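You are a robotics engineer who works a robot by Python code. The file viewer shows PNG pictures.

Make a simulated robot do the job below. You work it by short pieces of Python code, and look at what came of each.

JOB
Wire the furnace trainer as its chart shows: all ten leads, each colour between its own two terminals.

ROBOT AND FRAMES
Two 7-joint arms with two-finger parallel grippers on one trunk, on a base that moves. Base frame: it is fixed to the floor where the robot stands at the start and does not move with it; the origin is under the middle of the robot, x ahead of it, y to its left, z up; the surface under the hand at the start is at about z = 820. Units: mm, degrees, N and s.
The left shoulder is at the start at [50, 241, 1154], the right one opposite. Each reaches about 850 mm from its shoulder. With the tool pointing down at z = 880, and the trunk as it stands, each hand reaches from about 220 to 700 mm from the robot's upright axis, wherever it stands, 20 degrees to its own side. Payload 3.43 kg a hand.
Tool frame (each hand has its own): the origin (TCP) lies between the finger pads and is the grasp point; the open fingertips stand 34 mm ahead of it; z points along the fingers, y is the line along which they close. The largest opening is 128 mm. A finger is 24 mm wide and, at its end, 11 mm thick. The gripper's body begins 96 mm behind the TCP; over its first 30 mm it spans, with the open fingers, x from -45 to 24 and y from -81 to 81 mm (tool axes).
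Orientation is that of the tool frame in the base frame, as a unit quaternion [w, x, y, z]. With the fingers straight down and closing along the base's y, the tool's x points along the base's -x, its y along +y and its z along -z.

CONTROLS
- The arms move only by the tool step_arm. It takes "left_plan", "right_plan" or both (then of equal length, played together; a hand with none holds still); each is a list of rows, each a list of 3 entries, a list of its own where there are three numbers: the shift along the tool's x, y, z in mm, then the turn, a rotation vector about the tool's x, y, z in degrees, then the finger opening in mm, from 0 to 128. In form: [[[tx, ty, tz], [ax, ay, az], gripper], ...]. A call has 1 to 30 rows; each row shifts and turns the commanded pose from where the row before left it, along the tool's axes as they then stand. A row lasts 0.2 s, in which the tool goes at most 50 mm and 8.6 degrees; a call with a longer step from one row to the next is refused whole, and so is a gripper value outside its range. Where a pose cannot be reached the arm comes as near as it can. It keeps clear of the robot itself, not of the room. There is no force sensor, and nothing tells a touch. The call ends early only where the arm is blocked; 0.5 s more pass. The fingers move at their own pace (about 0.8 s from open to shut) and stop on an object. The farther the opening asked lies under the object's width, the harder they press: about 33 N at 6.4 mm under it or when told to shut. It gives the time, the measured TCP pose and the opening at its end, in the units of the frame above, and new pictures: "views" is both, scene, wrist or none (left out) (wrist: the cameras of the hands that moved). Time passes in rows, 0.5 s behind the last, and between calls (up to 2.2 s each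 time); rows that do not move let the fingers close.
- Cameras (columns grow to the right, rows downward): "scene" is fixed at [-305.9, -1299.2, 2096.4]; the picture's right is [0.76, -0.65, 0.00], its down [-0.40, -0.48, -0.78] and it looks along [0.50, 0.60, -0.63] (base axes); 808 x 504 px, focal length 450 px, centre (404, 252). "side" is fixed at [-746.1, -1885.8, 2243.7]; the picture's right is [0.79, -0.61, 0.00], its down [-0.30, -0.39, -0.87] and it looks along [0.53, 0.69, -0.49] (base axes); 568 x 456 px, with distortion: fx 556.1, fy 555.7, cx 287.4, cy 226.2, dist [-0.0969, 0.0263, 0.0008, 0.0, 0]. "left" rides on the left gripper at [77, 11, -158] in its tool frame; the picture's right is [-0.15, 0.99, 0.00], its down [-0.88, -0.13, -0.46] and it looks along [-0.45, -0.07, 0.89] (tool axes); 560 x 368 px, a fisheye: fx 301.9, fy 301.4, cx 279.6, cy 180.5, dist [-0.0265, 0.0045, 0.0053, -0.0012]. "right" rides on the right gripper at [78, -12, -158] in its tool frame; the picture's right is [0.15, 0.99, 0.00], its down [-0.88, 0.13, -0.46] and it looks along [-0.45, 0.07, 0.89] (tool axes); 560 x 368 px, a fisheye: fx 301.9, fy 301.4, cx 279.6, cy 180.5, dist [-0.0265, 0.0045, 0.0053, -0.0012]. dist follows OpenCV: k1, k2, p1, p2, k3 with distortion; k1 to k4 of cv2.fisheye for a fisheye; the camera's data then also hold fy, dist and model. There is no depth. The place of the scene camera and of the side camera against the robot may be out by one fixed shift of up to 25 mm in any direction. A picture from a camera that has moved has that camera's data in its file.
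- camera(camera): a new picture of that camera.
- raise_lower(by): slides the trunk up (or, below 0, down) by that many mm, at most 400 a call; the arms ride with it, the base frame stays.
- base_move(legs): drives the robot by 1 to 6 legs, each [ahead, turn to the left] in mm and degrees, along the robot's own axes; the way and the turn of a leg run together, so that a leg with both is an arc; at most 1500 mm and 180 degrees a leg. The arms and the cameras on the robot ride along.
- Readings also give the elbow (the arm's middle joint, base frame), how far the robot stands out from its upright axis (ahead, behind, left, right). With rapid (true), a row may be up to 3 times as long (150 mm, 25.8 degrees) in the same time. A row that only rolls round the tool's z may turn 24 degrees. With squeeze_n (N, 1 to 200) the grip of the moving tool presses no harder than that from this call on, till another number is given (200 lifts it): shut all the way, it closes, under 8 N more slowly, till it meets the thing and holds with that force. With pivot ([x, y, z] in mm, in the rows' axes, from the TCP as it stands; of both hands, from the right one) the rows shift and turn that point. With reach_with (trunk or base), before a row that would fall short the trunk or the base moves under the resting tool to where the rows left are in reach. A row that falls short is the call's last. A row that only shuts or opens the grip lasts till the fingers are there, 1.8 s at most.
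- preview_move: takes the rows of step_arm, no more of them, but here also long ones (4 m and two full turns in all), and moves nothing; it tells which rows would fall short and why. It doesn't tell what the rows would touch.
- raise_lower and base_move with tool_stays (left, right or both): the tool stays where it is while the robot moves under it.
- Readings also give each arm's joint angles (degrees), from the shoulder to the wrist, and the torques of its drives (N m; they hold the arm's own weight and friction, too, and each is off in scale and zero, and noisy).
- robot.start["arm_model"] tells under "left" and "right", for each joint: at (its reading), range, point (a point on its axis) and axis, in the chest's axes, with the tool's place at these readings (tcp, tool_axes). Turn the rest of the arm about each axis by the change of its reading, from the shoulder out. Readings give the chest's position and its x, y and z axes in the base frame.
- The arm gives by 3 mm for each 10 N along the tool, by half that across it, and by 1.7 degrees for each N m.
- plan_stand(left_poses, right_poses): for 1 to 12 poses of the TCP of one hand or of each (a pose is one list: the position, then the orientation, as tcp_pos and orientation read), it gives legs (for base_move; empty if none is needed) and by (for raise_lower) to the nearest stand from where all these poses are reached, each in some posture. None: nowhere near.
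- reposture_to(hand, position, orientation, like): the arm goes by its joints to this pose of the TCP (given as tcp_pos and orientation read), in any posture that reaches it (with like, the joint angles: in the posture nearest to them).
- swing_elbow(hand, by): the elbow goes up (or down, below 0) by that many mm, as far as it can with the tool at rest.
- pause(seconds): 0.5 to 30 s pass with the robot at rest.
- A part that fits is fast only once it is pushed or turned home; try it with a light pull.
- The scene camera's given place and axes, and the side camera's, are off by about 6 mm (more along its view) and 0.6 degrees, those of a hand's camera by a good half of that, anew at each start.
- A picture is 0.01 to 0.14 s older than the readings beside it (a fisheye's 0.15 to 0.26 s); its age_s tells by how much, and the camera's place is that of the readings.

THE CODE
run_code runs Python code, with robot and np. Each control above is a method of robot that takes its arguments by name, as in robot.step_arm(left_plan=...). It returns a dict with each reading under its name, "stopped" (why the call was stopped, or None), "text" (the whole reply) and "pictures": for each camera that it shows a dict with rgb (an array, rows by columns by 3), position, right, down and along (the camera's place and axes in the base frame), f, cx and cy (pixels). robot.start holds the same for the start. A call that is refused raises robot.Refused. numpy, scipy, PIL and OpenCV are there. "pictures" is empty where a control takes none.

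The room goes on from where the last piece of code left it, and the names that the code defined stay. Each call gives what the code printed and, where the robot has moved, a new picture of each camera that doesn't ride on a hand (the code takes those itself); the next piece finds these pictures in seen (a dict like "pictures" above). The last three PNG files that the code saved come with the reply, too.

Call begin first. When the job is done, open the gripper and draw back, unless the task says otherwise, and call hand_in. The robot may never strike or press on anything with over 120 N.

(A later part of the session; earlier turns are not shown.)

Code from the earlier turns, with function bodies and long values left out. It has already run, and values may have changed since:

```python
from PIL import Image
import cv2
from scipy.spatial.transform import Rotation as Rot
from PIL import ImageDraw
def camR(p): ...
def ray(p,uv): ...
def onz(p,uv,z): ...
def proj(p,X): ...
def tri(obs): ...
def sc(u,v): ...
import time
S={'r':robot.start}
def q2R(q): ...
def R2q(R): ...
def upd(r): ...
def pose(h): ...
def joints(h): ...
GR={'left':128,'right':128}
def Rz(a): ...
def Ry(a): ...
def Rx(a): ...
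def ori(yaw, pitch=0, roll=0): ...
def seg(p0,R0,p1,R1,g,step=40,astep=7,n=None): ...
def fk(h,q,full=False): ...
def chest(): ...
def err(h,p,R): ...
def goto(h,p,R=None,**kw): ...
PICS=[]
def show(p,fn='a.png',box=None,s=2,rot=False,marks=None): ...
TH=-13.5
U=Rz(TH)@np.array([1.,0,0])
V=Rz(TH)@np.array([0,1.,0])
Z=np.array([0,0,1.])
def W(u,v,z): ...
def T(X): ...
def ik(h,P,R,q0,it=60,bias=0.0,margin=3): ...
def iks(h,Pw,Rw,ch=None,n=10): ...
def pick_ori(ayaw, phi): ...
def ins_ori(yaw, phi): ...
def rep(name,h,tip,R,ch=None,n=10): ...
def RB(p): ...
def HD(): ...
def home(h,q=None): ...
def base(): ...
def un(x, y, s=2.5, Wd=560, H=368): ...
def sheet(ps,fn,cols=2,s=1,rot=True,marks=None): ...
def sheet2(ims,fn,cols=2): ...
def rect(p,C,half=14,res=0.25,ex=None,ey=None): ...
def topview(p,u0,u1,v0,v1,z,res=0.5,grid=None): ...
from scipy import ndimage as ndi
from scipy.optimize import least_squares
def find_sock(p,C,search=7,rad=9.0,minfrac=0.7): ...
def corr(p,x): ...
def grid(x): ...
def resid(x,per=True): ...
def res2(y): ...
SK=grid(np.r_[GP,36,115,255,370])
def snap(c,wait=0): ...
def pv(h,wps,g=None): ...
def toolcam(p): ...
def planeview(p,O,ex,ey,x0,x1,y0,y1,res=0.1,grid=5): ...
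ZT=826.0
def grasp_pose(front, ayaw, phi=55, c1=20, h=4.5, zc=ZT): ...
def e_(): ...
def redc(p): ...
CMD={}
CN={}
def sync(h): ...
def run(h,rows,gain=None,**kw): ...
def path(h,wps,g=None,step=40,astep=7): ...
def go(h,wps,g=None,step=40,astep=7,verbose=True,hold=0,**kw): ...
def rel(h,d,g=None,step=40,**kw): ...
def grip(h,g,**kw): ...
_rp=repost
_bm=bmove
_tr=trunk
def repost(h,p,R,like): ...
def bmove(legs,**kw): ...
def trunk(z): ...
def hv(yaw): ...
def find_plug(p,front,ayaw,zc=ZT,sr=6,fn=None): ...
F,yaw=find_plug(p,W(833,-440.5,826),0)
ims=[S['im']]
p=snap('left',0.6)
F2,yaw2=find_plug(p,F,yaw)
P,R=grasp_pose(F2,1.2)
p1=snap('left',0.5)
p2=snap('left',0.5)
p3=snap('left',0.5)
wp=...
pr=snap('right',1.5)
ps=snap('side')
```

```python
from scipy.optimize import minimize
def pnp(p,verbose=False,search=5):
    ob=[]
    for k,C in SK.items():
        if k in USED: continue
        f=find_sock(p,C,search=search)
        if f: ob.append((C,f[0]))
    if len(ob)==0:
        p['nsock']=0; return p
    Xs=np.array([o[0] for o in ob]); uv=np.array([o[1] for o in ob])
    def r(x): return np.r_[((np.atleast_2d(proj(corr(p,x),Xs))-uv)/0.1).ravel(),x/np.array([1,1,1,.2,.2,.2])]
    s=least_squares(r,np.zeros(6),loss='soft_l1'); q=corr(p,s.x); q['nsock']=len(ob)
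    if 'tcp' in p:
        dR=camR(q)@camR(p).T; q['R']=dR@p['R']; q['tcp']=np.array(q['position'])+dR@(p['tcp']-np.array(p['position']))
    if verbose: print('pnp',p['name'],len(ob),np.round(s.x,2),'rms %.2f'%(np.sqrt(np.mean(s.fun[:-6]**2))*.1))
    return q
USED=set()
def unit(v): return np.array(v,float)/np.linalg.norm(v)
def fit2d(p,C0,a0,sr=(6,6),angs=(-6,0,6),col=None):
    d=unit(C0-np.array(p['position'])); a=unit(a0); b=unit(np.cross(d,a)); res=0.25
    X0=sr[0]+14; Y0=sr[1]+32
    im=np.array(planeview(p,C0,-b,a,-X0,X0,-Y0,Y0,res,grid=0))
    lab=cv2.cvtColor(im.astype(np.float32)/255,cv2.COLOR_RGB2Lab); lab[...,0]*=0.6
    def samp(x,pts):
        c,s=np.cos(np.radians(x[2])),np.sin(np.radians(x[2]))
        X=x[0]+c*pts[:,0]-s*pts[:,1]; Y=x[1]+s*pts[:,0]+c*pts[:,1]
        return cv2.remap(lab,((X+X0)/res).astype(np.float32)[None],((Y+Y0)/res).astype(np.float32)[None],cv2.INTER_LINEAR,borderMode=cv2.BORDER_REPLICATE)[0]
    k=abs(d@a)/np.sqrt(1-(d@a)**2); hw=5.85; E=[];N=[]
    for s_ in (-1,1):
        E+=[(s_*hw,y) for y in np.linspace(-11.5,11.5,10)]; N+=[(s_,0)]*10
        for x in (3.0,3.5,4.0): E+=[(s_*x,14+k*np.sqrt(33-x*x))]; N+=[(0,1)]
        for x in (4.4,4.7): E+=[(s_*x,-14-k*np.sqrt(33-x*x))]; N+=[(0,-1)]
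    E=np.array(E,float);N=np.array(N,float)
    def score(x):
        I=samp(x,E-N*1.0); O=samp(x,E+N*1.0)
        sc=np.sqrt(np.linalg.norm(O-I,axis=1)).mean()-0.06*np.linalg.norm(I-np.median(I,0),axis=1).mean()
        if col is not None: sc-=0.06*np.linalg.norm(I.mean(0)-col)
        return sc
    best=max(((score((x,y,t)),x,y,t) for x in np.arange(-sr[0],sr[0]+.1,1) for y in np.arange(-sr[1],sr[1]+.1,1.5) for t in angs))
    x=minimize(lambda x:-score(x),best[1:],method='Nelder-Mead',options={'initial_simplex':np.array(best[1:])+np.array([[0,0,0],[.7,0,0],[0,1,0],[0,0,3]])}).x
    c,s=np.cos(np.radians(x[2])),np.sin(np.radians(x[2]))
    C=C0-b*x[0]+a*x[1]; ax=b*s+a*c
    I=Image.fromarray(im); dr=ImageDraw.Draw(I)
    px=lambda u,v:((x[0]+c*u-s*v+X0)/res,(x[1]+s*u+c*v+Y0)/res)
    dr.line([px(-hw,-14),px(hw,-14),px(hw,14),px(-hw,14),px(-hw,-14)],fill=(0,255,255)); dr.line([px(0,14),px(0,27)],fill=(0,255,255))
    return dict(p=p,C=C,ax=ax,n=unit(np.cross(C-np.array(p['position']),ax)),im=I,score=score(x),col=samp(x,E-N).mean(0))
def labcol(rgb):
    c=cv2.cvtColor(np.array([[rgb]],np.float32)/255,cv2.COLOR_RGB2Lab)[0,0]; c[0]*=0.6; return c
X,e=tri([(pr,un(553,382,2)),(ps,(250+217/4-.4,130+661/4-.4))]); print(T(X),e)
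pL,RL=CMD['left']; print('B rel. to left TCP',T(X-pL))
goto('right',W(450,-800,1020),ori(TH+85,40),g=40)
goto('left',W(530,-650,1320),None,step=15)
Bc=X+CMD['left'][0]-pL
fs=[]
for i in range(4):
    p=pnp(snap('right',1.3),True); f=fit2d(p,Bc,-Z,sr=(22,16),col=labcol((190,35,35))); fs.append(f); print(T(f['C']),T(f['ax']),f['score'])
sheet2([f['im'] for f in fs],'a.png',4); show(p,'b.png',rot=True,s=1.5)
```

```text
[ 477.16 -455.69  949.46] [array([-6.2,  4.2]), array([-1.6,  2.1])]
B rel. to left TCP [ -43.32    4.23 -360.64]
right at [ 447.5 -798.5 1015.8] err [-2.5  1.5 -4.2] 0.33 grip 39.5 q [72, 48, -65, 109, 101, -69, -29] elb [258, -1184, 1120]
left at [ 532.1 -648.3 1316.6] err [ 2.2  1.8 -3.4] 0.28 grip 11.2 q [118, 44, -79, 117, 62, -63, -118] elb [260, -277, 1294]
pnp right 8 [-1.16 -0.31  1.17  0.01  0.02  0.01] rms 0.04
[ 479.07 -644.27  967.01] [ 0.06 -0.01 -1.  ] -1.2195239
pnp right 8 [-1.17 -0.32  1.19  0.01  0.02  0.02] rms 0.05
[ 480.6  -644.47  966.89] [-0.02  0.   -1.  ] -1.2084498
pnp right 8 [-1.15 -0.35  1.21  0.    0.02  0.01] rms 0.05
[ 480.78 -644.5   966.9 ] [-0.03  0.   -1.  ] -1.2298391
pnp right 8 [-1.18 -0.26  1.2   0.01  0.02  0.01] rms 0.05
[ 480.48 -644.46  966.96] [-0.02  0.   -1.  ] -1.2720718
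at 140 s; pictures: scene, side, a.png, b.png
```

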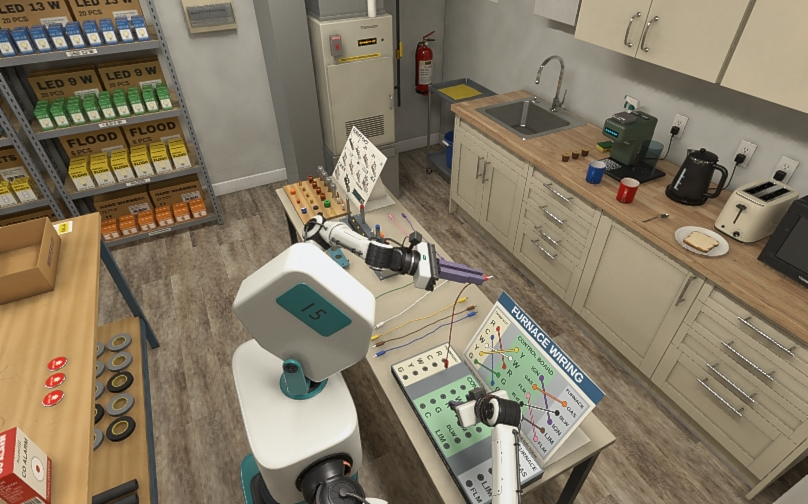

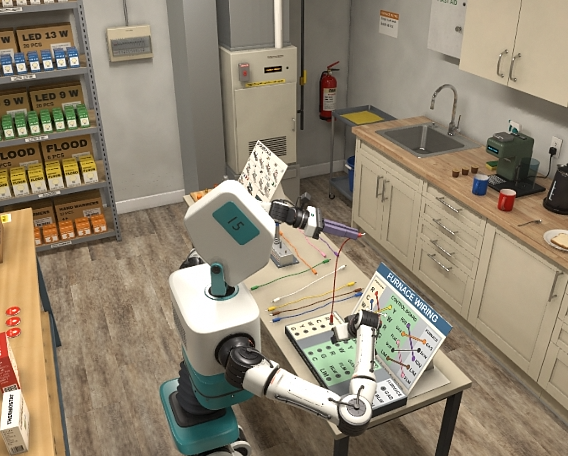

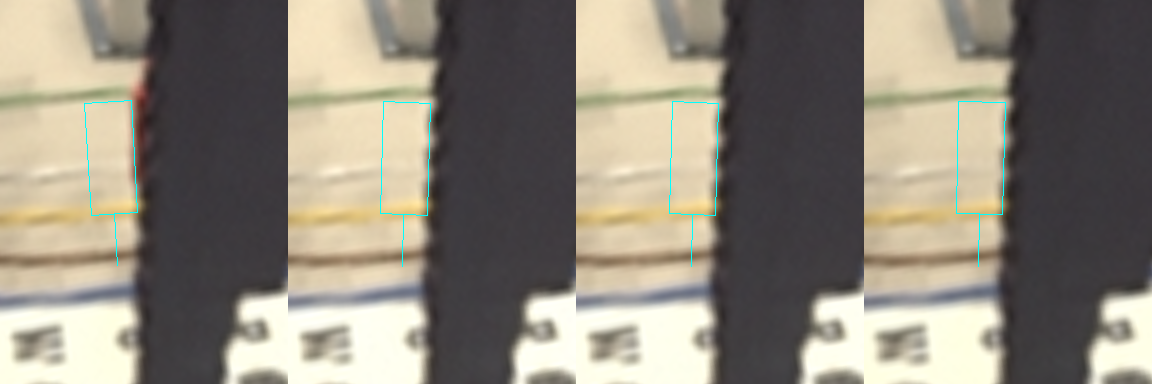

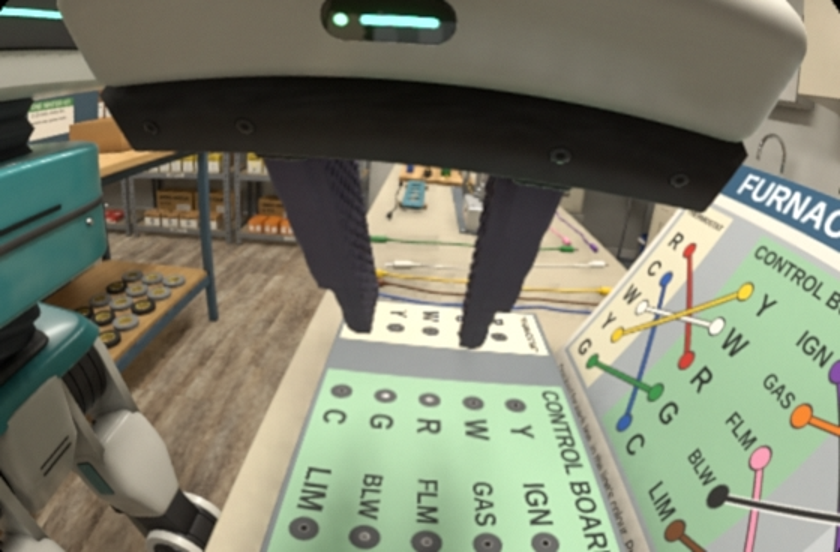

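```python
TC={h:toolcam(snap(h)) for h in GR}
def look_pose(h,X,R,dist=260,px=(280,150)):
    Xt=np.array(TC[h]['position'])+ray(TC[h],px)[0]*dist
    return np.array(X)-R@Xt
fs=[]
for yaw in (50,90):
    R=ins_ori(yaw,55); goto('right',look_pose('right',Bc,R,270,(280,175)),R,g=110)
    for i in range(2):
        p=pnp(snap('right',0.7),True); f=fit2d(p,Bc,-Z,sr=(22,16),col=labcol((190,35,35))); fs.append(f); print(T(f['C']),T(f['ax']),f['score'])
sheet2([f['im'] for f in fs],'a.png',4)
def comb(fs):
    C,e=tri([(f['p'],proj(f['p'],f['C'])) for f in fs])
    u_,s_,vt=np.linalg.svd(np.array([f['n'] for f in fs])); a=vt[-1]; a=a*np.sign(a@fs[0]['ax'])
    return C,a,e
Bc2,Ba,e=comb(fs); print(T(Bc2),T(Ba),e)
```

```text
right at [ 442.5 -708.1 1003.1] err [-0.8  0.7 -1. ] 0.51 grip 110.3 q [81, 30, -76, 119, 66, -73, 39] elb [325, -1105, 1138]
pnp right 11 [ 0.14  0.17 -0.15  0.02 -0.05  0.01] rms 0.06
[ 486.13 -644.56  960.02] [ 0.01 -0.   -1.  ] 1.866374
pnp right 11 [ 0.2   0.12 -0.1   0.01 -0.06  0.01] rms 0.06
[ 486.03 -644.49  959.98] [ 0.02 -0.01 -1.  ] 1.740608
right at [ 492.4 -721.2 1003.7] err [-2.   1.1 -0.4] 0.37 grip 110.3 q [78, 28, -70, 91, 98, -73, -31] elb [325, -1099, 1130]
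pnp right 10 [-0.75 -0.54  1.49  0.16 -0.09 -0.04] rms 0.05
[ 500.29 -644.35  957.8 ] [ 0.02  0.   -1.  ] 2.3300726
pnp right 10 [-0.56 -0.68  1.44  0.14 -0.13 -0.05] rms 0.06
[ 500.26 -644.36  957.79] [ 0.02  0.   -1.  ] 2.1350565
[ 499.9  -625.08  947.06] [ 0.02  0.   -1.  ] [array([0.1, 0. ]), array([-0.1,  0. ]), array([ 0., -0.]), array([-0., -0.])]
at 146 s; pictures: scene, side, a.png
```

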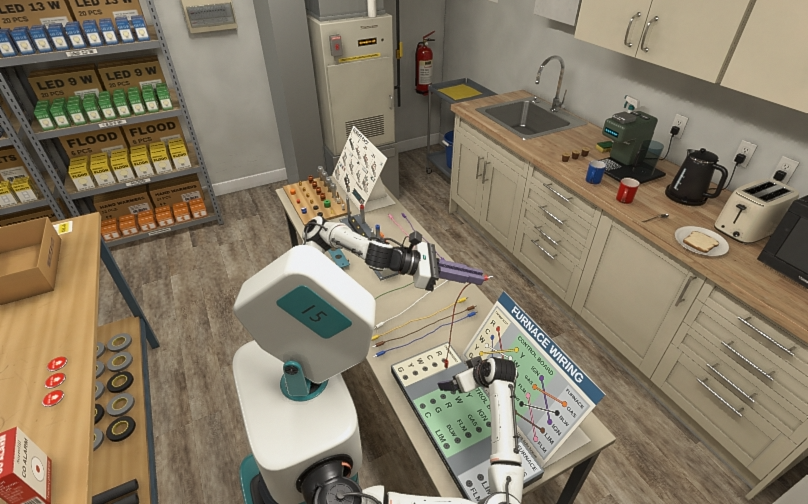

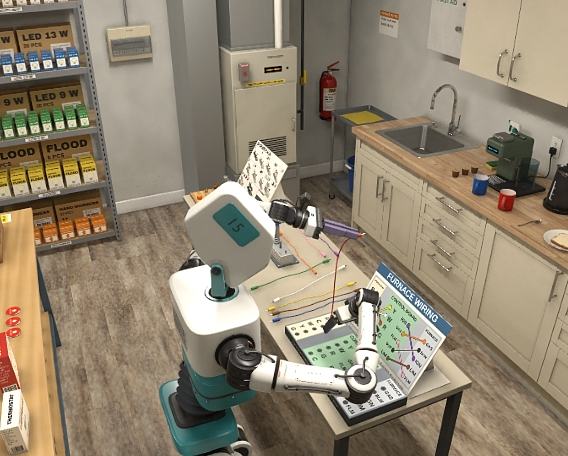

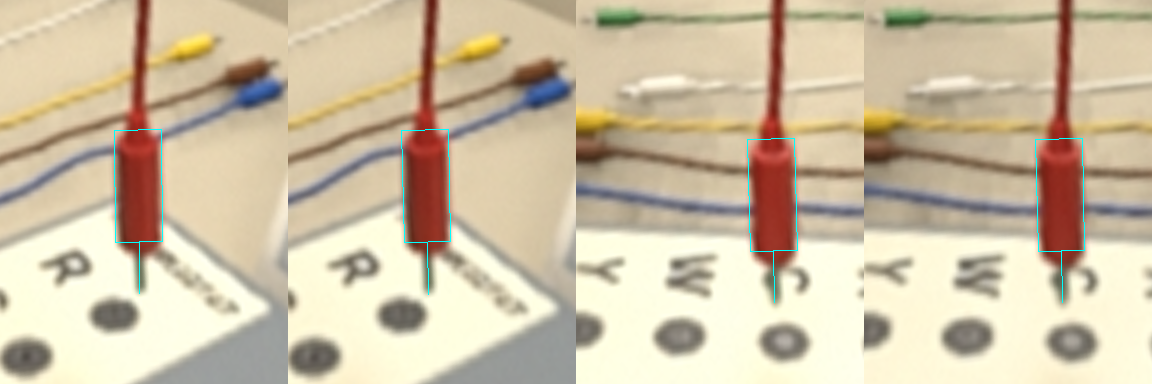

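```python
PHI=55
AT=np.array([np.cos(np.radians(PHI)),0,np.sin(np.radians(PHI))]); UT=np.array([np.sin(np.radians(PHI)),0,-np.cos(np.radians(PHI))])
def Ftool(c1=20,h=4.5): return np.array([-12,0,34.])+c1*AT+h*UT
HOLD={'left':[Ftool(20,4.5),AT.copy()]}
R=ins_ori(85,55); P=Bc2-Z*14-R@Ftool(20,9)
goto('right',P-hv(85)*35,R,g=36)
p=pnp(snap('right',0.6),True); f=fit2d(p,Bc2,-Z,col=labcol((190,35,35))); print(T(f['C']), 'true tcp - cmd',T(p['tcp']-CMD['right'][0]))
off=p['tcp']-CMD['right'][0]
goto('right',P-off,R,step=12)
p1=pnp(snap('right',0.6),True); print(T(p1['tcp']-P))
grip('right',0)
p2=pnp(snap('right',0.6),True)
HOLD['right']=[Ftool(20,9),AT.copy()]
sheet2([show(q,None,box=(210,100,330,220),s=3.5,rot=True,marks=proj(q,q['tcp']+q['R']@(Ftool(20,9)+13*AT))) for q in (p,p1,p2)],'a.png',3)
```

```text
right at [ 495.2 -679.7  972.9] err [ 0.2  0.6 -1.1] 0.29 grip 35.9 q [77, 23, -74, 90, 91, -67, -23] elb [334, -1070, 1119]
pnp right 9 [-1.59 -0.2   0.6   0.05 -0.04 -0.09] rms 0.06
[ 499.96 -625.08  945.61] true tcp - cmd [ 1.86  0.41 -1.09]
right at [ 495.2 -646.   975.4] err [-1.1 -0.2  0.3] 0.29 grip 35.9 q [78, 18, -75, 86, 90, -67, -20] elb [345, -1045, 1120]
pnp right 10 [-0.56 -0.95  2.1   0.06  0.04  0.04] rms 0.07
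[-2.75  0.94 -0.58]
right grip 10.9
pnp right 10 [-0.52 -1.01  2.08  0.05  0.04  0.04] rms 0.07
at 150 s; pictures: scene, side, a.png
```

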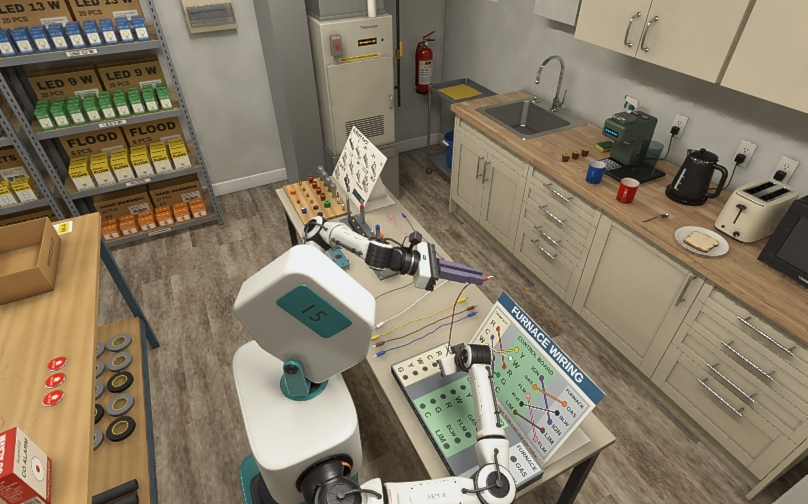

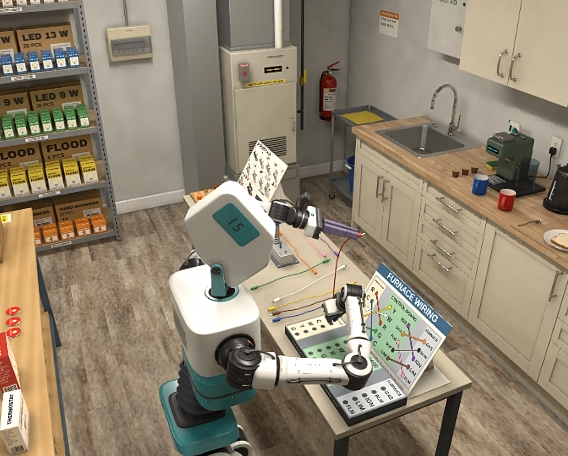

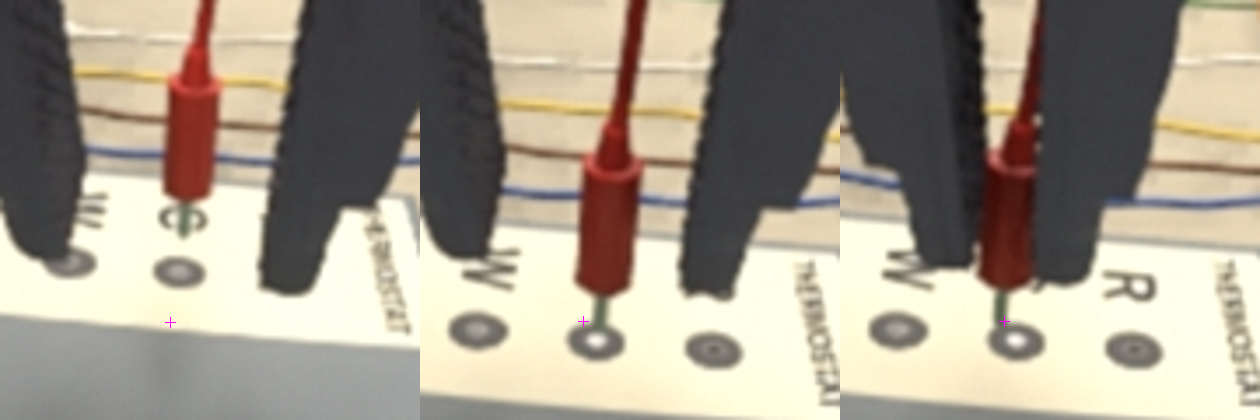

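```python
def hover_pose(h,key,yaw,dz):
    Ft,a=HOLD[h]; R=ins_ori(yaw,PHI)
    w=R@a; ax=np.cross(w,-Z); R=Rot.from_rotvec(ax).as_matrix()@R
    return SK[key]+Z*(dz+13)-R@Ft,R
def slerp(R0,R1,t): return R0@Rot.from_rotvec(t*Rot.from_matrix(R0.T@R1).as_rotvec()).as_matrix()
PL,RL=hover_pose('left','T0',-80,50); R0=CMD['left'][1]
wp=[(W(530,-600,1270),R0),(W(520,-520,1150),slerp(R0,RL,0.4)),(W(520,-490,1020),RL)]
pv('left',wp)
go('left',wp,step=25)
PR,RR=hover_pose('right','L2',85,40)
goto('right',PR,RR,step=20)
goto('left',PL,RL,step=20)
pl=pnp(snap('left',0.6),True); pr=pnp(snap('right'),True)
sheet([pl,pr],'a.png',1,s=2)
show(snap('side'),'b.png',box=(250,220,450,400),s=4)
```

```text
preview left every row is in reach
left at [ 518.6 -490.9 1020.3] err [-1.3 -0.8  0.3] 0.19 grip 11.2 q [88, 60, -82, 90, 116, -73, -51] elb [228, -222, 1177]
right at [ 462.5 -688.1  954.5] err [-1.8  3.   2.2] 0.19 grip 10.9 q [73, 28, -75, 99, 87, -65, -18] elb [320, -1094, 1106]
left at [ 530.7 -530.2  962.1] err [-3.3  1.3 -0.2] 0.34 grip 11.2 q [82, 54, -83, 89, 111, -65, -50] elb [250, -235, 1157]
pnp left 9 [ 0.3  -0.7  -0.61 -0.   -0.   -0.03] rms 0.05
pnp right 7 [-0.23 -0.34  0.74  0.1  -0.03  0.05] rms 0.06
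at 159 s; pictures: scene, side, a.png, b.png
```

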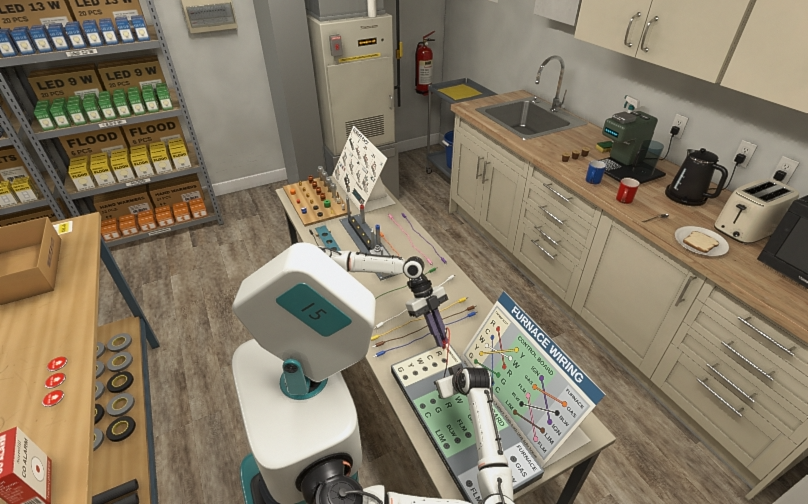

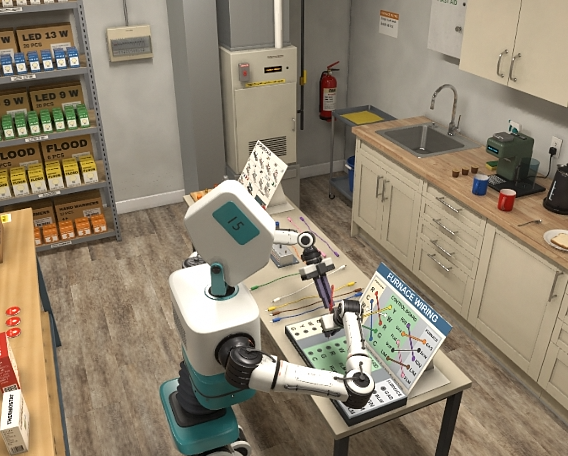

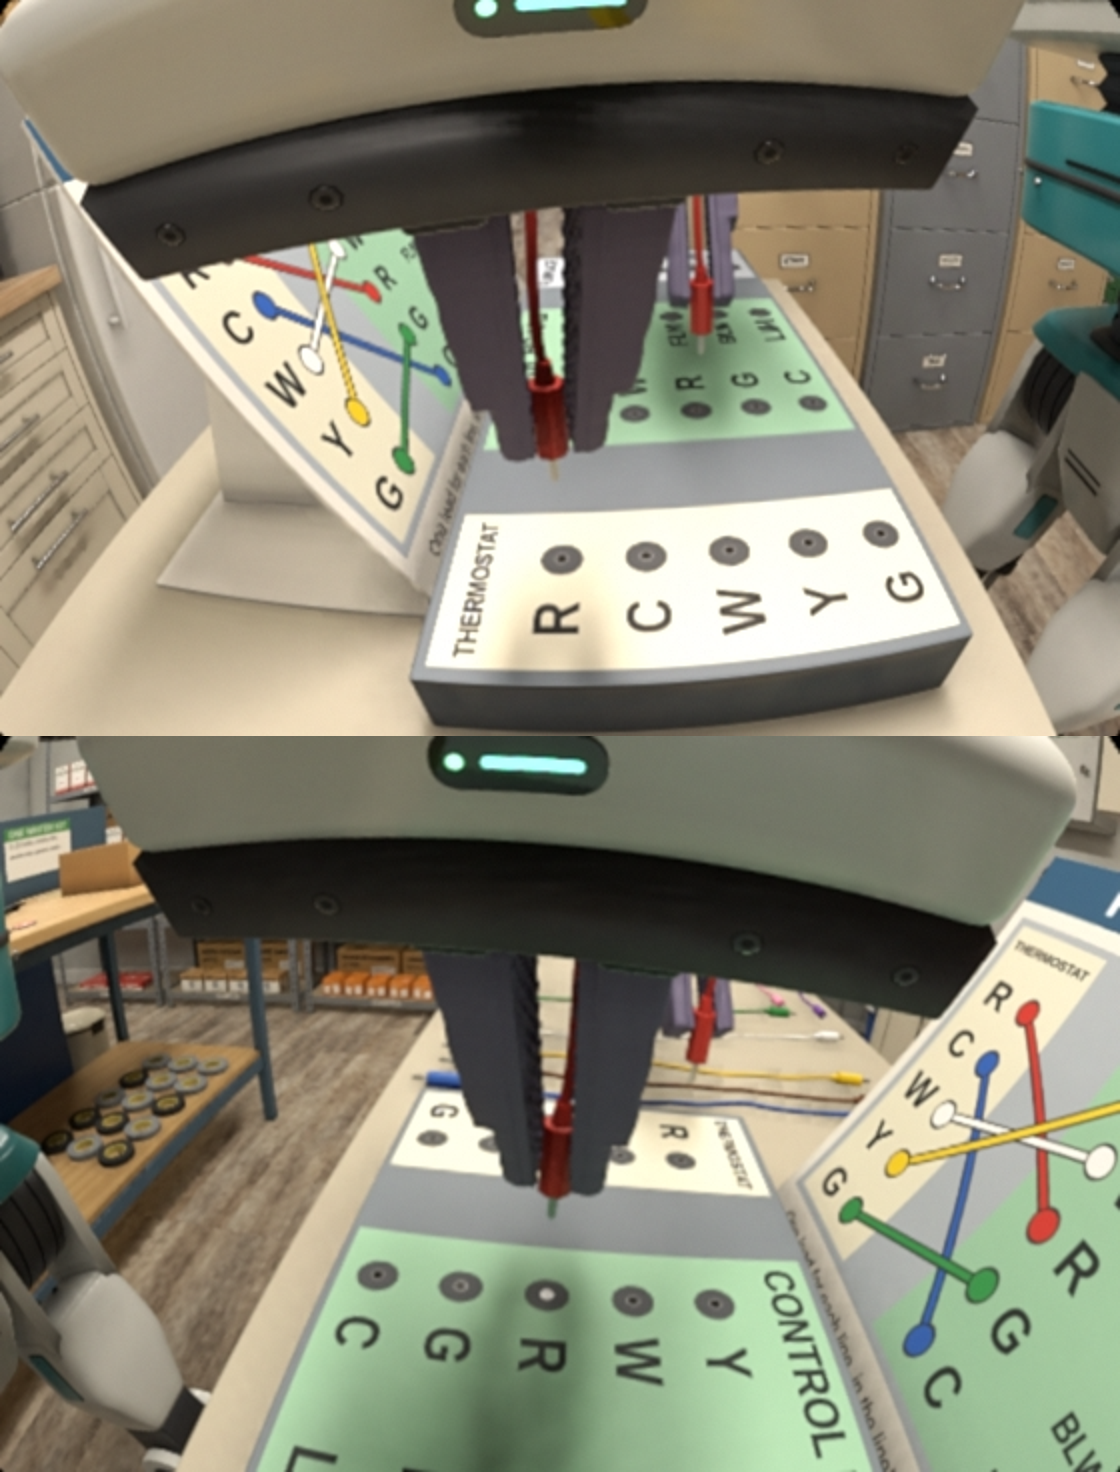

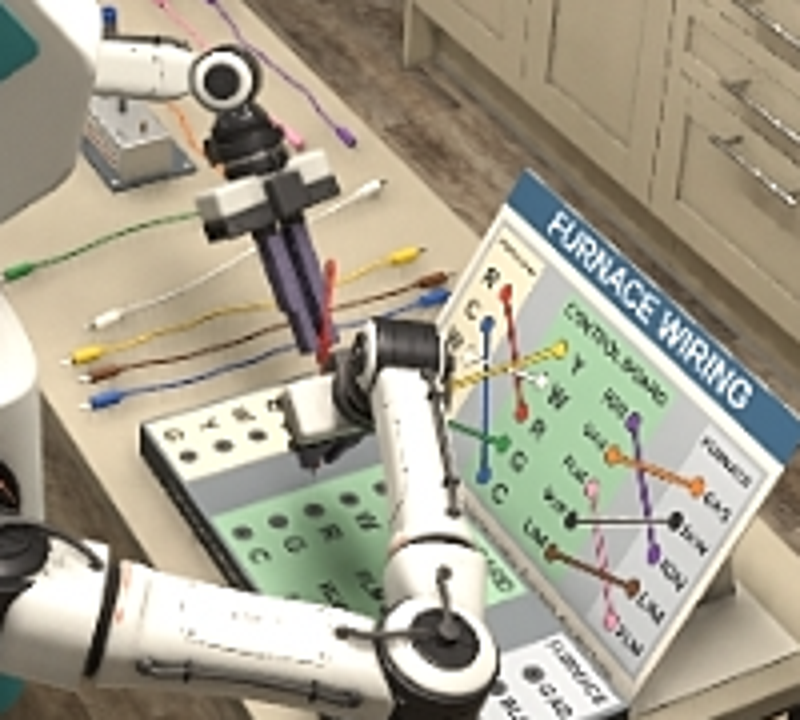

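```python
def plugworld(ph,h):
    Ft,a=HOLD[h]; return ph['tcp']+ph['R']@Ft, ph['R']@a
def overlay(p,F,a,extra=None,res=0.16,hw=17,up=42,dn=26):
    d=unit(F-np.array(p['position'])); b=unit(np.cross(d,a)); e=np.cross(b,d)   # e: image-plane direction of the axis
    im=planeview(p,F,-b,e,-hw,hw,-up,dn,res,grid=0); dr=ImageDraw.Draw(im); o=np.array(p['position'])
    def px(X):
        v=X-o; Y=o+v*((F-o)@d)/(v@d)-F; return ((-Y@b+hw)/res,(Y@e+up)/res)
    c=np.cross(a,b)
    for s,r in ((0,5.8),(-28,5.8)):
        for t in np.radians(np.arange(0,360,20)):
            x,y=px(F+a*s+r*(b*np.cos(t)+c*np.sin(t))); dr.ellipse([x-1,y-1,x+1,y+1],fill=(0,255,255))
    x,y=px(F+a*13); dr.line([x-12,y,x-5,y],fill=(255,0,255)); dr.line([x+5,y,x+12,y],fill=(255,0,255)); dr.line([x,y+4,x,y+12],fill=(255,0,255))
    if extra is not None:
        for t in np.radians(np.arange(0,360,30)):
            x,y=px(extra+8.9*(U*np.cos(t)+V*np.sin(t))); dr.ellipse([x-1,y-1,x+1,y+1],fill=(255,128,0))
    return im
ims=[]
for h,ph in (('left',pl),('right',pr)):
    F,a=plugworld(ph,h)
    ims+=[overlay(pl,F,a,res=0.125),overlay(pr,F,a,res=0.125)]
sheet2(ims,'a.png',4)
```

```text
at 159 s; pictures: a.png
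```

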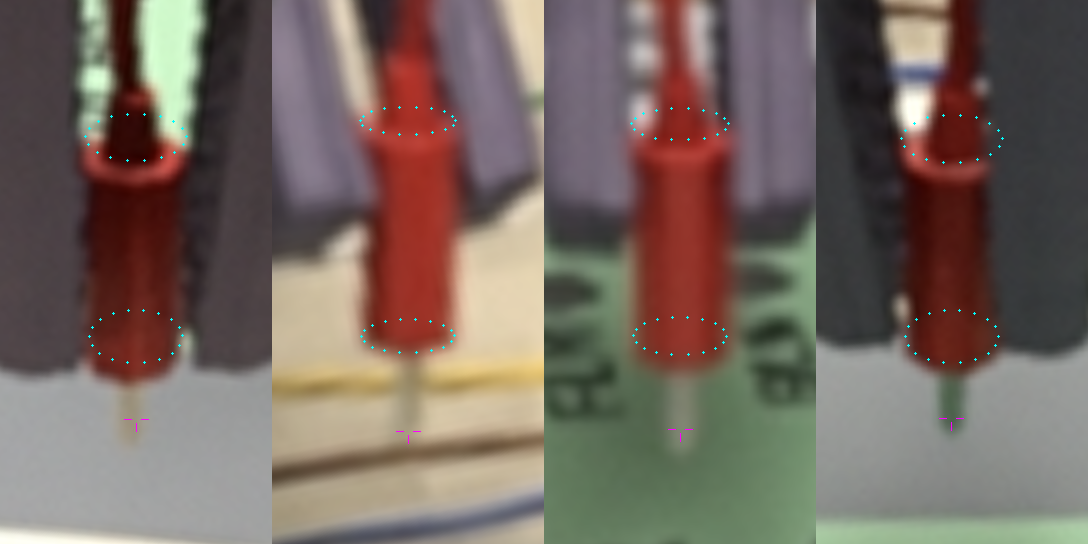

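```python
PIN=14.0; BL=27.7; BR=5.75
def labimg(p):
    if 'lab' not in p:
        up=cv2.resize(p['rgb'],None,fx=4,fy=4,interpolation=cv2.INTER_CUBIC)
        l=cv2.cvtColor(up.astype(np.float32)/255,cv2.COLOR_RGB2Lab); l[...,1:]*=0.7; p['lab']=l
    return p['lab']
def sampl(p,uv):
    uv=((uv+.5)*4-.5).astype(np.float32)
    return cv2.remap(labimg(p),uv[None,:,0],uv[None,:,1],cv2.INTER_LINEAR,borderMode=cv2.BORDER_REPLICATE)[0]
def edges(p,F,a):
    d=unit(F-np.array(p['position'])); b=unit(np.cross(d,a)); e=np.cross(b,d); c=np.cross(a,b); c=-c*np.sign(c@d)  # c: towards the camera
    E=[];N=[];G=[]; k=abs(d@a)
    for t in np.radians([-55,-45,-35,-25,25,35,45,55]):
        n=unit(b*np.sin(t)*k+e*np.cos(t))
        E.append(F+BR*(b*np.sin(t)+c*np.cos(t))); N.append(n); G.append(0)
    for t in np.radians([-35,-20,-7,7,20,35]):
        n=unit(b*np.sin(t)*k+e*np.cos(t))
        E.append(F-a*BL+BR*(b*np.sin(t)+c*np.cos(t))); N.append(n); G.append(1)
    for s in (-1,1):
        for l in (-1,-2.5,-4): E.append(F+a*l+s*b*BR); N.append(s*b); G.append(2)
        for l in (5.5,7,8.5,10,11.5): E.append(F+a*l+s*b*1.85); N.append(s*b); G.append(3)
    for t in np.radians([-30,0,30]):
        n=b*np.sin(t)+e*np.cos(t); E.append(F+a*(PIN-1.7)+1.7*n); N.append(n); G.append(4)
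    return np.array(E),np.array(N),np.array(G)
def escore(p,F,a,parts=False):
    E,N,G=edges(p,F,a); w=np.linalg.norm(F-np.array(p['position']))/302*0.9
    uv=proj(p,np.r_[E+N*w,E-N*w]); s=sampl(p,uv); n=len(E)
    v=np.sqrt(np.linalg.norm(s[:n]-s[n:],axis=1)+1)
    if parts: return [round(float(v[G==g].mean()),1) for g in range(5)]
    return (v*np.array([1,.6,1,1,1.3])[G]).sum()
def fit_hold(h,ph,po,apply=True,rng_=4):
    Ft0,a0=HOLD[h]; R=ph['R']; ey=np.array([0,1.,0]); e1=unit(np.cross(ey,a0))
    def mk(x):
        a=unit(a0+np.radians(x[3])*e1+np.radians(x[4])*ey)
        return Ft0+x[0]*e1+x[1]*ey+x[2]*a0,a
    def cost(x):
        Ft,a=mk(x); F=ph['tcp']+R@Ft; aw=R@a
        return -escore(ph,F,aw)-escore(po,F+R@ey*x[5],aw)+0.5*(x[3]/2.5)**2+0.5*(np.degrees(a[1])/0.7)**2+0.5*(x[5]/0.4)**2+0.5*(Ft[1]/1)**2
    st=sorted([(cost([i,j-Ft0[1],k,0,0,0]),i,j-Ft0[1],k) for i in np.arange(-rng_,rng_+.1,1) for j in (-.6,0,.6) for k in np.arange(-rng_,rng_+.1,1)])[:3]
    best=min((minimize(cost,np.r_[s[1:],0,0,0],method='Nelder-Mead',options={'maxfev':450,'initial_simplex':np.r_[s[1:],0,0,0]+np.r_[np.zeros((1,6)),np.diag([.7,.4,.7,2,1,.3])]}) for s in st),key=lambda s:s.fun)
    Ft,a=mk(best.x); F=ph['tcp']+R@Ft; aw=R@a
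    C1=np.array([-12,0,34.])
    print(h,'c1 %.1f h %.1f y %.1f tilt %.1f %.1f'%((Ft-C1)@AT,(Ft-C1)@UT,Ft[1],np.degrees(a@UT),np.degrees(a[1])),'dx',np.round(best.x,1),escore(ph,F,aw,1),escore(po,F,aw,1))
    if apply: HOLD[h]=[Ft,a]
    return [overlay(ph,F,aw,res=0.16,hw=14,up=36,dn=20),overlay(po,F,aw,res=0.16,hw=14,up=36,dn=20)]
t0=time.time()
ims=fit_hold('left',pl,pr)+fit_hold('right',pr,pl); sheet2(ims,'a.png',4); print(time.time()-t0)
```

```text
left c1 21.2 h 6.6 y 0.7 tilt -1.5 0.6 dx [ 2.1  0.7  1.2 -1.5  0.6  0.2] [5.6, 4.6, 4.4, 2.6, 2.5] [6.1, 2.3, 6.2, 3.2, 4.3]
right c1 21.4 h 8.5 y -0.0 tilt -2.1 -0.2 dx [-0.5 -0.   1.4 -2.1 -0.2  0.1] [5.7, 4.5, 3.9, 4.1, 3.7] [4.6, 2.6, 4.8, 3.1, 3.1]
4.448027849197388
at 159 s; pictures: a.png
```

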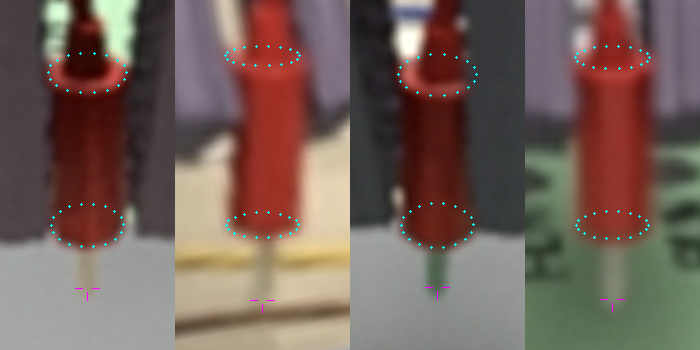

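```python
def tipstate(h,key,wait=0.5,verbose=False):
    p=pnp(snap(h,wait),verbose); F,a=plugworld(p,h); tip=F+a*PIN
    return p,T(tip-SK[key]),T(a)
def servo(h,key,yaw,dzs=(20,10,6,3.5,2),tol=0.45,maxextra=5):
    Pt,Rt=hover_pose(h,key,yaw,dzs[0]+1); goto(h,Pt,Rt,step=15,verbose=False)
    seq=list(dzs[1:]); n=0
    while True:
        p,e,a=tipstate(h,key); print(h,key,'tip',np.round(e,1),'tilt',np.round(np.degrees(a[:2]),1),'n',p['nsock'])
        if p['nsock']<2: print('few sockets'); return p,e
        if seq: dz=seq.pop(0)
        elif np.hypot(*e[:2])<tol or n>=maxextra: return p,e
        else: dz=max(e[2]-0.3,1.2); n+=1
        rel(h,W(-e[0],-e[1],dz-e[2]),step=6,verbose=False,gain=0)
def look2(h,key,p=None,po=None):
    o='left' if h=='right' else 'right'
    p=pnp(snap(h)) if p is None else p; po=pnp(snap(o)) if po is None else po
    F,a=plugworld(p,h)
    return [overlay(q,F,a,extra=SK[key],res=0.16,hw=18,up=36,dn=26) for q in (p,po)]
goto('right',*hover_pose('right','L2',85,30),step=15)
p,e=servo('left','T0',-80)
po=pnp(snap('right'),True)
ims=look2('left','T0',p,po)
ims+=fit_hold('left',p,po,apply=False,rng_=2); sheet2(ims,'a.png',4)
```

```text
right at [ 464.9 -690.2  947.4] err [ 0.3 -0.2  2.9] 0.2 grip 10.9 q [74, 27, -76, 98, 87, -66, -18] elb [322, -1084, 1105]
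left T0 tip [ 0.9 -0.1 19.6] tilt [ 0.  -0.2] n 8
left T0 tip [-1.4  2.2 10.1] tilt [-0.4  0.1] n 8
left T0 tip [0.7 0.1 6.3] tilt [-0.3  0.3] n 8
left T0 tip [2.1 0.6 3.3] tilt [-0.3  0.2] n 8
left T0 tip [-1.5 -0.6  1.3] tilt [-0.3  0.2] n 8
left T0 tip [-0.2 -0.1  1.8] tilt [-0.4  0.1] n 8
pnp right 7 [-0.99 -0.33 -0.05  0.03 -0.04  0.  ] rms 0.07
left c1 21.4 h 6.9 y -1.2 tilt -1.5 0.9 dx [ 0.3 -1.9  0.3  0.1  0.3  0.1] [6.9, 4.9, 4.1, 4.4, 2.3] [5.5, 2.9, 5.2, 4.0, 2.2]
at 167 s; pictures: scene, side, a.png
```

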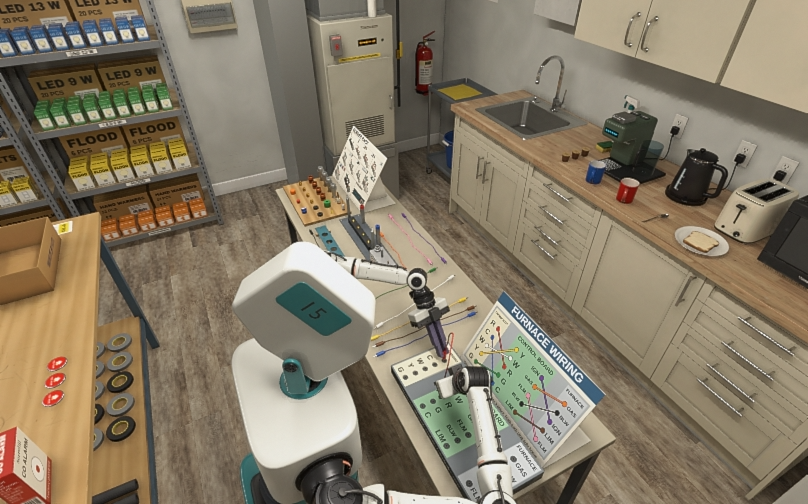

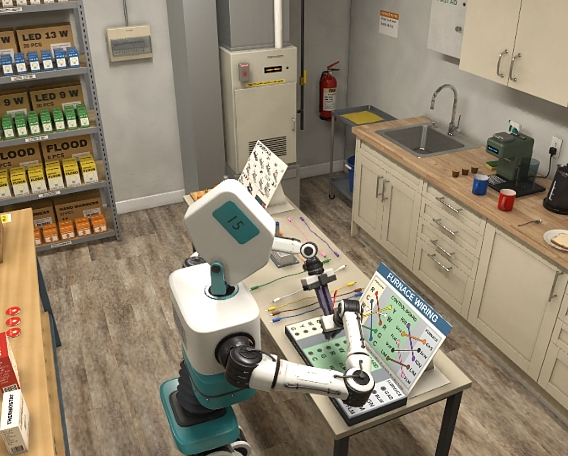

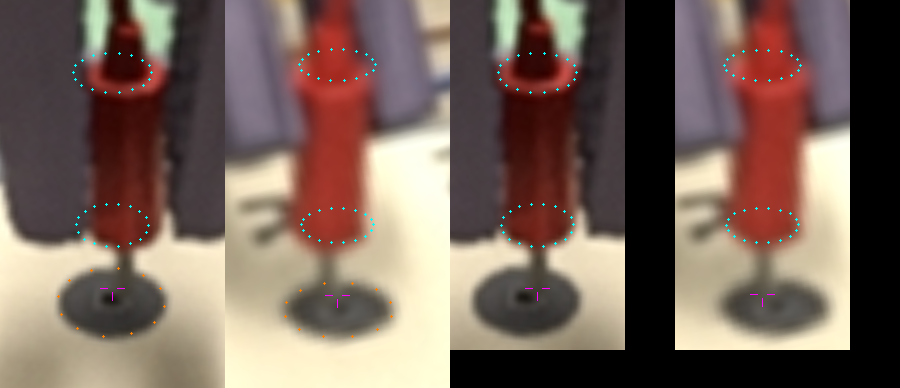

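```python
ser=[q for q in PICS if q['name']=='left'][-8:]
Ft,a=HOLD['left']
sheet2([overlay(toolcam(q),Ft,a,res=0.2,hw=16,up=36,dn=24) for q in ser],'a.png',8)
print([q['grip'] for q in ser])
```

```text
[11.2, 11.2, 11.2, 11.2, 11.2, 11.2, 11.2, 11.2]
at 167 s; pictures: a.png
```

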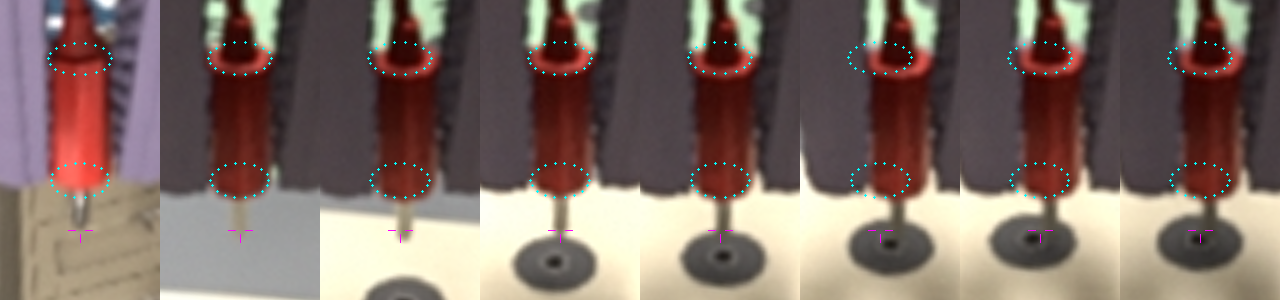

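```python
def shift(p,q,box):
    a=cv2.cvtColor(p['rgb'],cv2.COLOR_RGB2GRAY).astype(np.float32); b=cv2.cvtColor(q['rgb'],cv2.COLOR_RGB2GRAY).astype(np.float32)
    x0,y0,x1,y1=box; t=a[y0:y1,x0:x1]; s=b[y0-8:y1+8,x0-8:x1+8]
    t=cv2.resize(t,None,fx=5,fy=5,interpolation=cv2.INTER_CUBIC); s=cv2.resize(s,None,fx=5,fy=5,interpolation=cv2.INTER_CUBIC)
    m=cv2.matchTemplate(s,t,cv2.TM_CCOEFF_NORMED); iy,ix=np.unravel_index(m.argmax(),m.shape); return (ix/5-8,iy/5-8,round(float(m.max()),2))
for q in ser[2:]:
    print(q['id'],shift(ser[3],q,(165,283,186,302)),shift(ser[3],q,(386,259,407,279)),shift(ser[3],q,(296,130,320,160)),shift(ser[3],q,(245,135,268,165)))
sheet2([show(q,None,box=(130,70,430,310),s=2,rot=True) for q in (ser[3],ser[5])],'a.png',2)
```

```text
65 (np.float64(0.0), np.float64(0.0), 0.99) (np.float64(0.0), np.float64(0.0), 0.99) (np.float64(-0.7999999999999998), np.float64(-2.4000000000000004), 0.91) (np.float64(1.1999999999999993), np.float64(-8.0), 0.91)
66 (np.float64(0.0), np.float64(0.0), 1.0) (np.float64(0.0), np.float64(0.0), 1.0) (np.float64(0.0), np.float64(0.0), 1.0) (np.float64(0.0), np.float64(0.0), 1.0)
67 (np.float64(0.0), np.float64(0.0), 0.99) (np.float64(0.0), np.float64(0.0), 0.99) (np.float64(-0.20000000000000018), np.float64(0.0), 0.98) (np.float64(0.0), np.float64(0.40000000000000036), 0.98)
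68 (np.float64(0.0), np.float64(0.0), 0.99) (np.float64(0.0), np.float64(0.0), 0.99) (np.float64(-0.40000000000000036), np.float64(-0.20000000000000018), 0.97) (np.float64(0.1999999999999993), np.float64(0.1999999999999993), 0.95)
69 (np.float64(0.0), np.float64(0.0), 0.99) (np.float64(0.0), np.float64(0.0), 0.99) (np.float64(-0.20000000000000018), np.float64(0.0), 0.96) (np.float64(0.40000000000000036), np.float64(0.0), 0.94)
70 (np.float64(0.0), np.float64(0.0), 0.99) (np.float64(0.0), np.float64(0.0), 0.99) (np.float64(-0.20000000000000018), np.float64(-0.20000000000000018), 0.95) (np.float64(0.40000000000000036), np.float64(0.0), 0.93)
at 167 s; pictures: a.png
```

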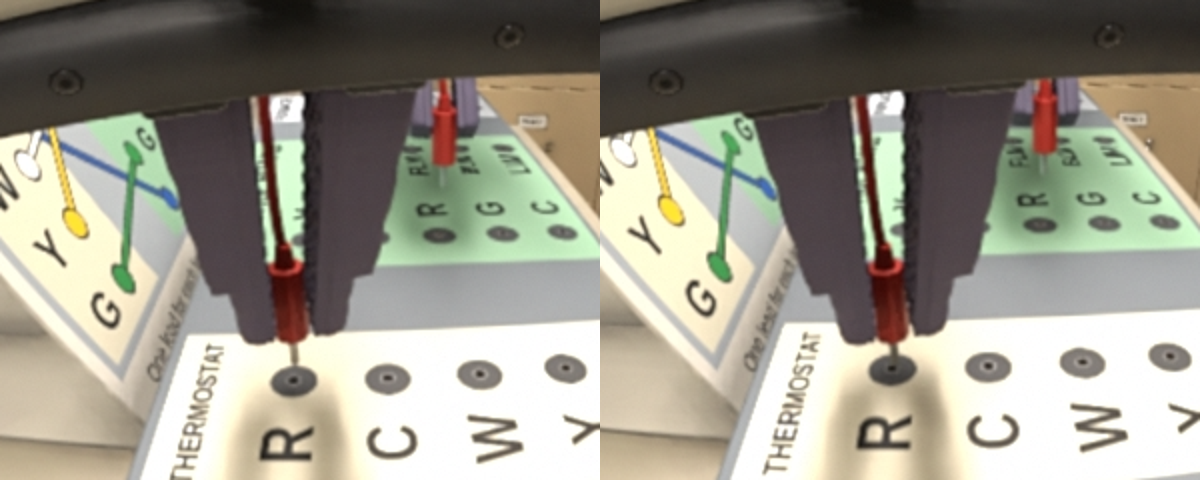

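```python
HE={}
for h in GR:
    ps_=[q for q in PICS if q['name']==h and q['id']>15]
    seen_={}
    for q in ps_: seen_[tuple(np.round(q['tcp']))]=toolcam(q)
    ts=list(seen_.values())
    pos=np.array([t['position'] for t in ts]); Rm=Rot.from_matrix([camR(t) for t in ts]).mean()
    print(h,len(ts),pos.mean(0),pos.std(0),np.degrees((Rm.inv()*Rot.from_matrix([camR(t) for t in ts])).as_rotvec()).std(0))
    HE[h]=(pos.mean(0),Rm.as_matrix())
    TC[h]={**ts[0],'position':HE[h][0],'right':HE[h][1][:,0],'down':HE[h][1][:,1],'along':HE[h][1][:,2]}
def settool(p):
    if p['name'] in GR:
        t,Rt=HE[p['name']]; R=camR(p)@Rt.T; p['R']=R; p['tcp']=np.array(p['position'])-R@t
    return p
_snap=snap; _pnp=pnp
def snap(c,wait=0): return settool(_snap(c,wait))
def pnp(p,verbose=False,search=5): return settool(_pnp(p,verbose,search))
for q in (pl,pr,p,po): settool(q)
ims=fit_hold('left',pl,pr)+fit_hold('right',pr,pl)
ims+=fit_hold('left',p,po,rng_=2)+fit_hold('right',po,p,rng_=2); sheet2(ims,'a.png',8)
print(tipstate('left','T0')[1:])
```

```text
left 26 [  78.66    6.97 -156.97] [1.43 1.01 0.91] [0.07 0.09 0.07]
right 9 [  81.04  -11.49 -160.98] [0.34 0.98 0.96] [0.09 0.1  0.06]
left c1 20.5 h 5.1 y -0.3 tilt -2.2 0.2 dx [-1.5 -1.  -0.6 -0.6 -0.3  0.2] [5.6, 4.5, 4.3, 2.6, 2.4] [6.1, 2.4, 6.2, 3.2, 4.3]
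right c1 21.9 h 8.0 y 1.1 tilt -2.3 -0.3 dx [-0.5  1.1  0.5 -0.2 -0.   0.1] [5.7, 4.5, 3.9, 4.1, 3.7] [4.6, 2.7, 4.8, 3.1, 3.1]
left c1 20.1 h 5.7 y -0.2 tilt -1.7 0.8 dx [ 0.6  0.1 -0.4  0.5  0.5  0. ] [6.9, 4.9, 4.1, 4.5, 2.3] [5.6, 2.9, 5.2, 4.0, 2.2]
right c1 21.8 h 8.3 y 1.0 tilt -2.2 -0.5 dx [ 0.3 -0.1 -0.1  0.1 -0.2  0.2] [5.6, 4.1, 3.8, 4.1, 3.6] [4.9, 2.6, 5.1, 2.7, 2.4]
(array([-2.15, -0.2 ,  1.52]), array([-0.,  0., -1.]))
at 167 s; pictures: scene, side, a.png
```

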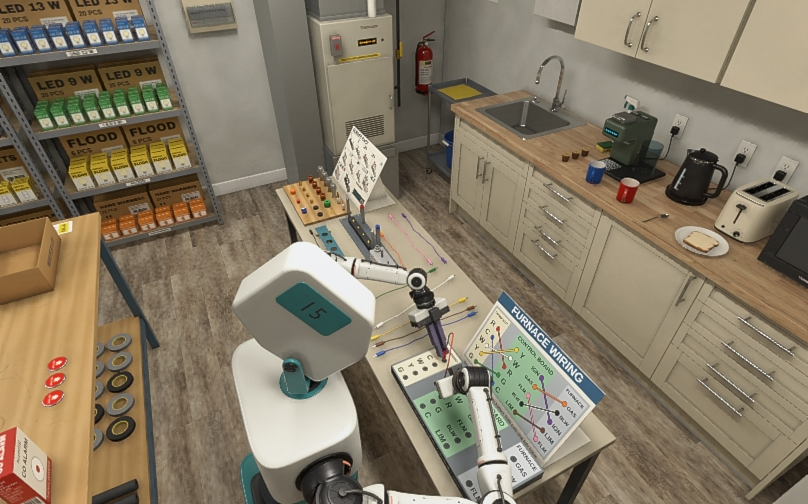

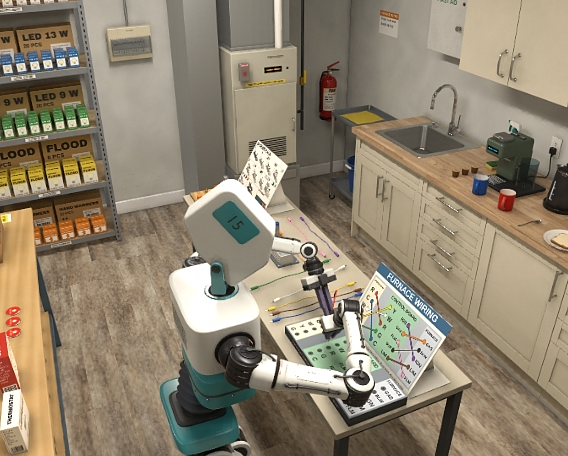

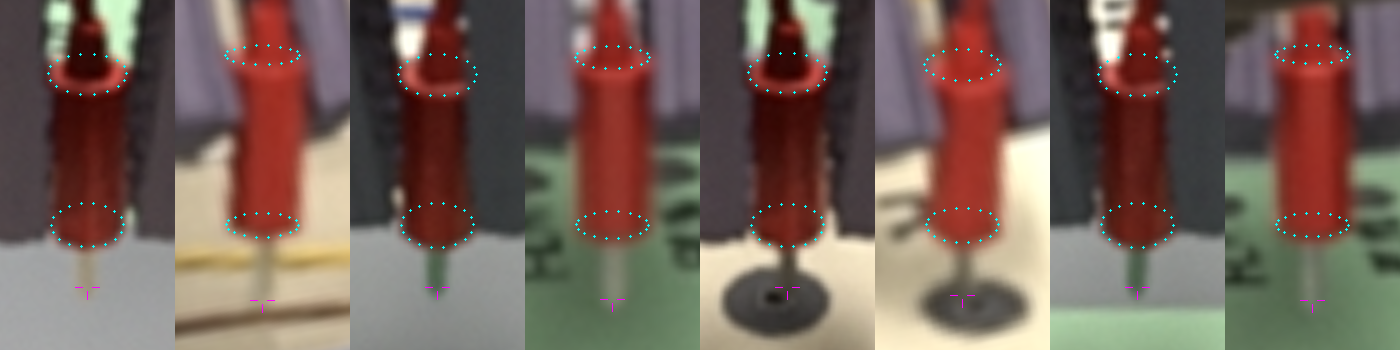

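```python
def center(h,key,dzs=(),tol=0.4,maxextra=5,zmin=1.5):
    seq=list(dzs); n=0
    while True:
        p,e,a=tipstate(h,key); print(h,key,'tip',np.round(e,1),'n',p['nsock'])
        if p['nsock']<2: raise RuntimeError('few sockets')
        if seq: dz=seq.pop(0)
        elif np.hypot(*e[:2])<tol or n>=maxextra: return p,e
        else: dz=max(e[2]-0.3,zmin); n+=1
        rel(h,W(-e[0],-e[1],dz-e[2]),step=6,verbose=False,gain=0)
p,e=center('left','T0')
ims=look2('left','T0',p)[:1]
def down(h,key,steps,e,ims=None):
    zc=e[2]
    for s in steps:
        rel(h,-Z*s,step=2.5,verbose=False,gain=0); zc-=s
        p,e,a=tipstate(h,key); print('cmd z %.1f'%zc,'tip',np.round(e,1),'tilt',np.round(np.degrees(a[:2]),1),'n',p['nsock'],'tq',S['r'][h+'_joint torques'])
        if ims is not None: ims.append(overlay(p,*plugworld(p,h),extra=SK[key],res=0.16,hw=18,up=36,dn=26))
    return p,e
p,e=down('left','T0',[2.5,2.5],e,ims); sheet2(ims,'a.png',4)
```

```text
left T0 tip [-2.1 -0.2  1.5] n 8
left T0 tip [ 0.1 -0.3  0.5] n 8
cmd z -2.0 tip [ 0.2 -0.2 -1. ] tilt [-0.2  0. ] n 8 tq [17.82, -0.78, 6.08, 1.01, 0.41, 0.59, 0.07]
cmd z -4.5 tip [ 0.1 -0.4 -2.4] tilt [-0.1  0.1] n 8 tq [16.49, -0.74, 5.15, 1.9, 0.65, 0.39, 0.07]
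at 171 s; pictures: scene, side, a.png
```

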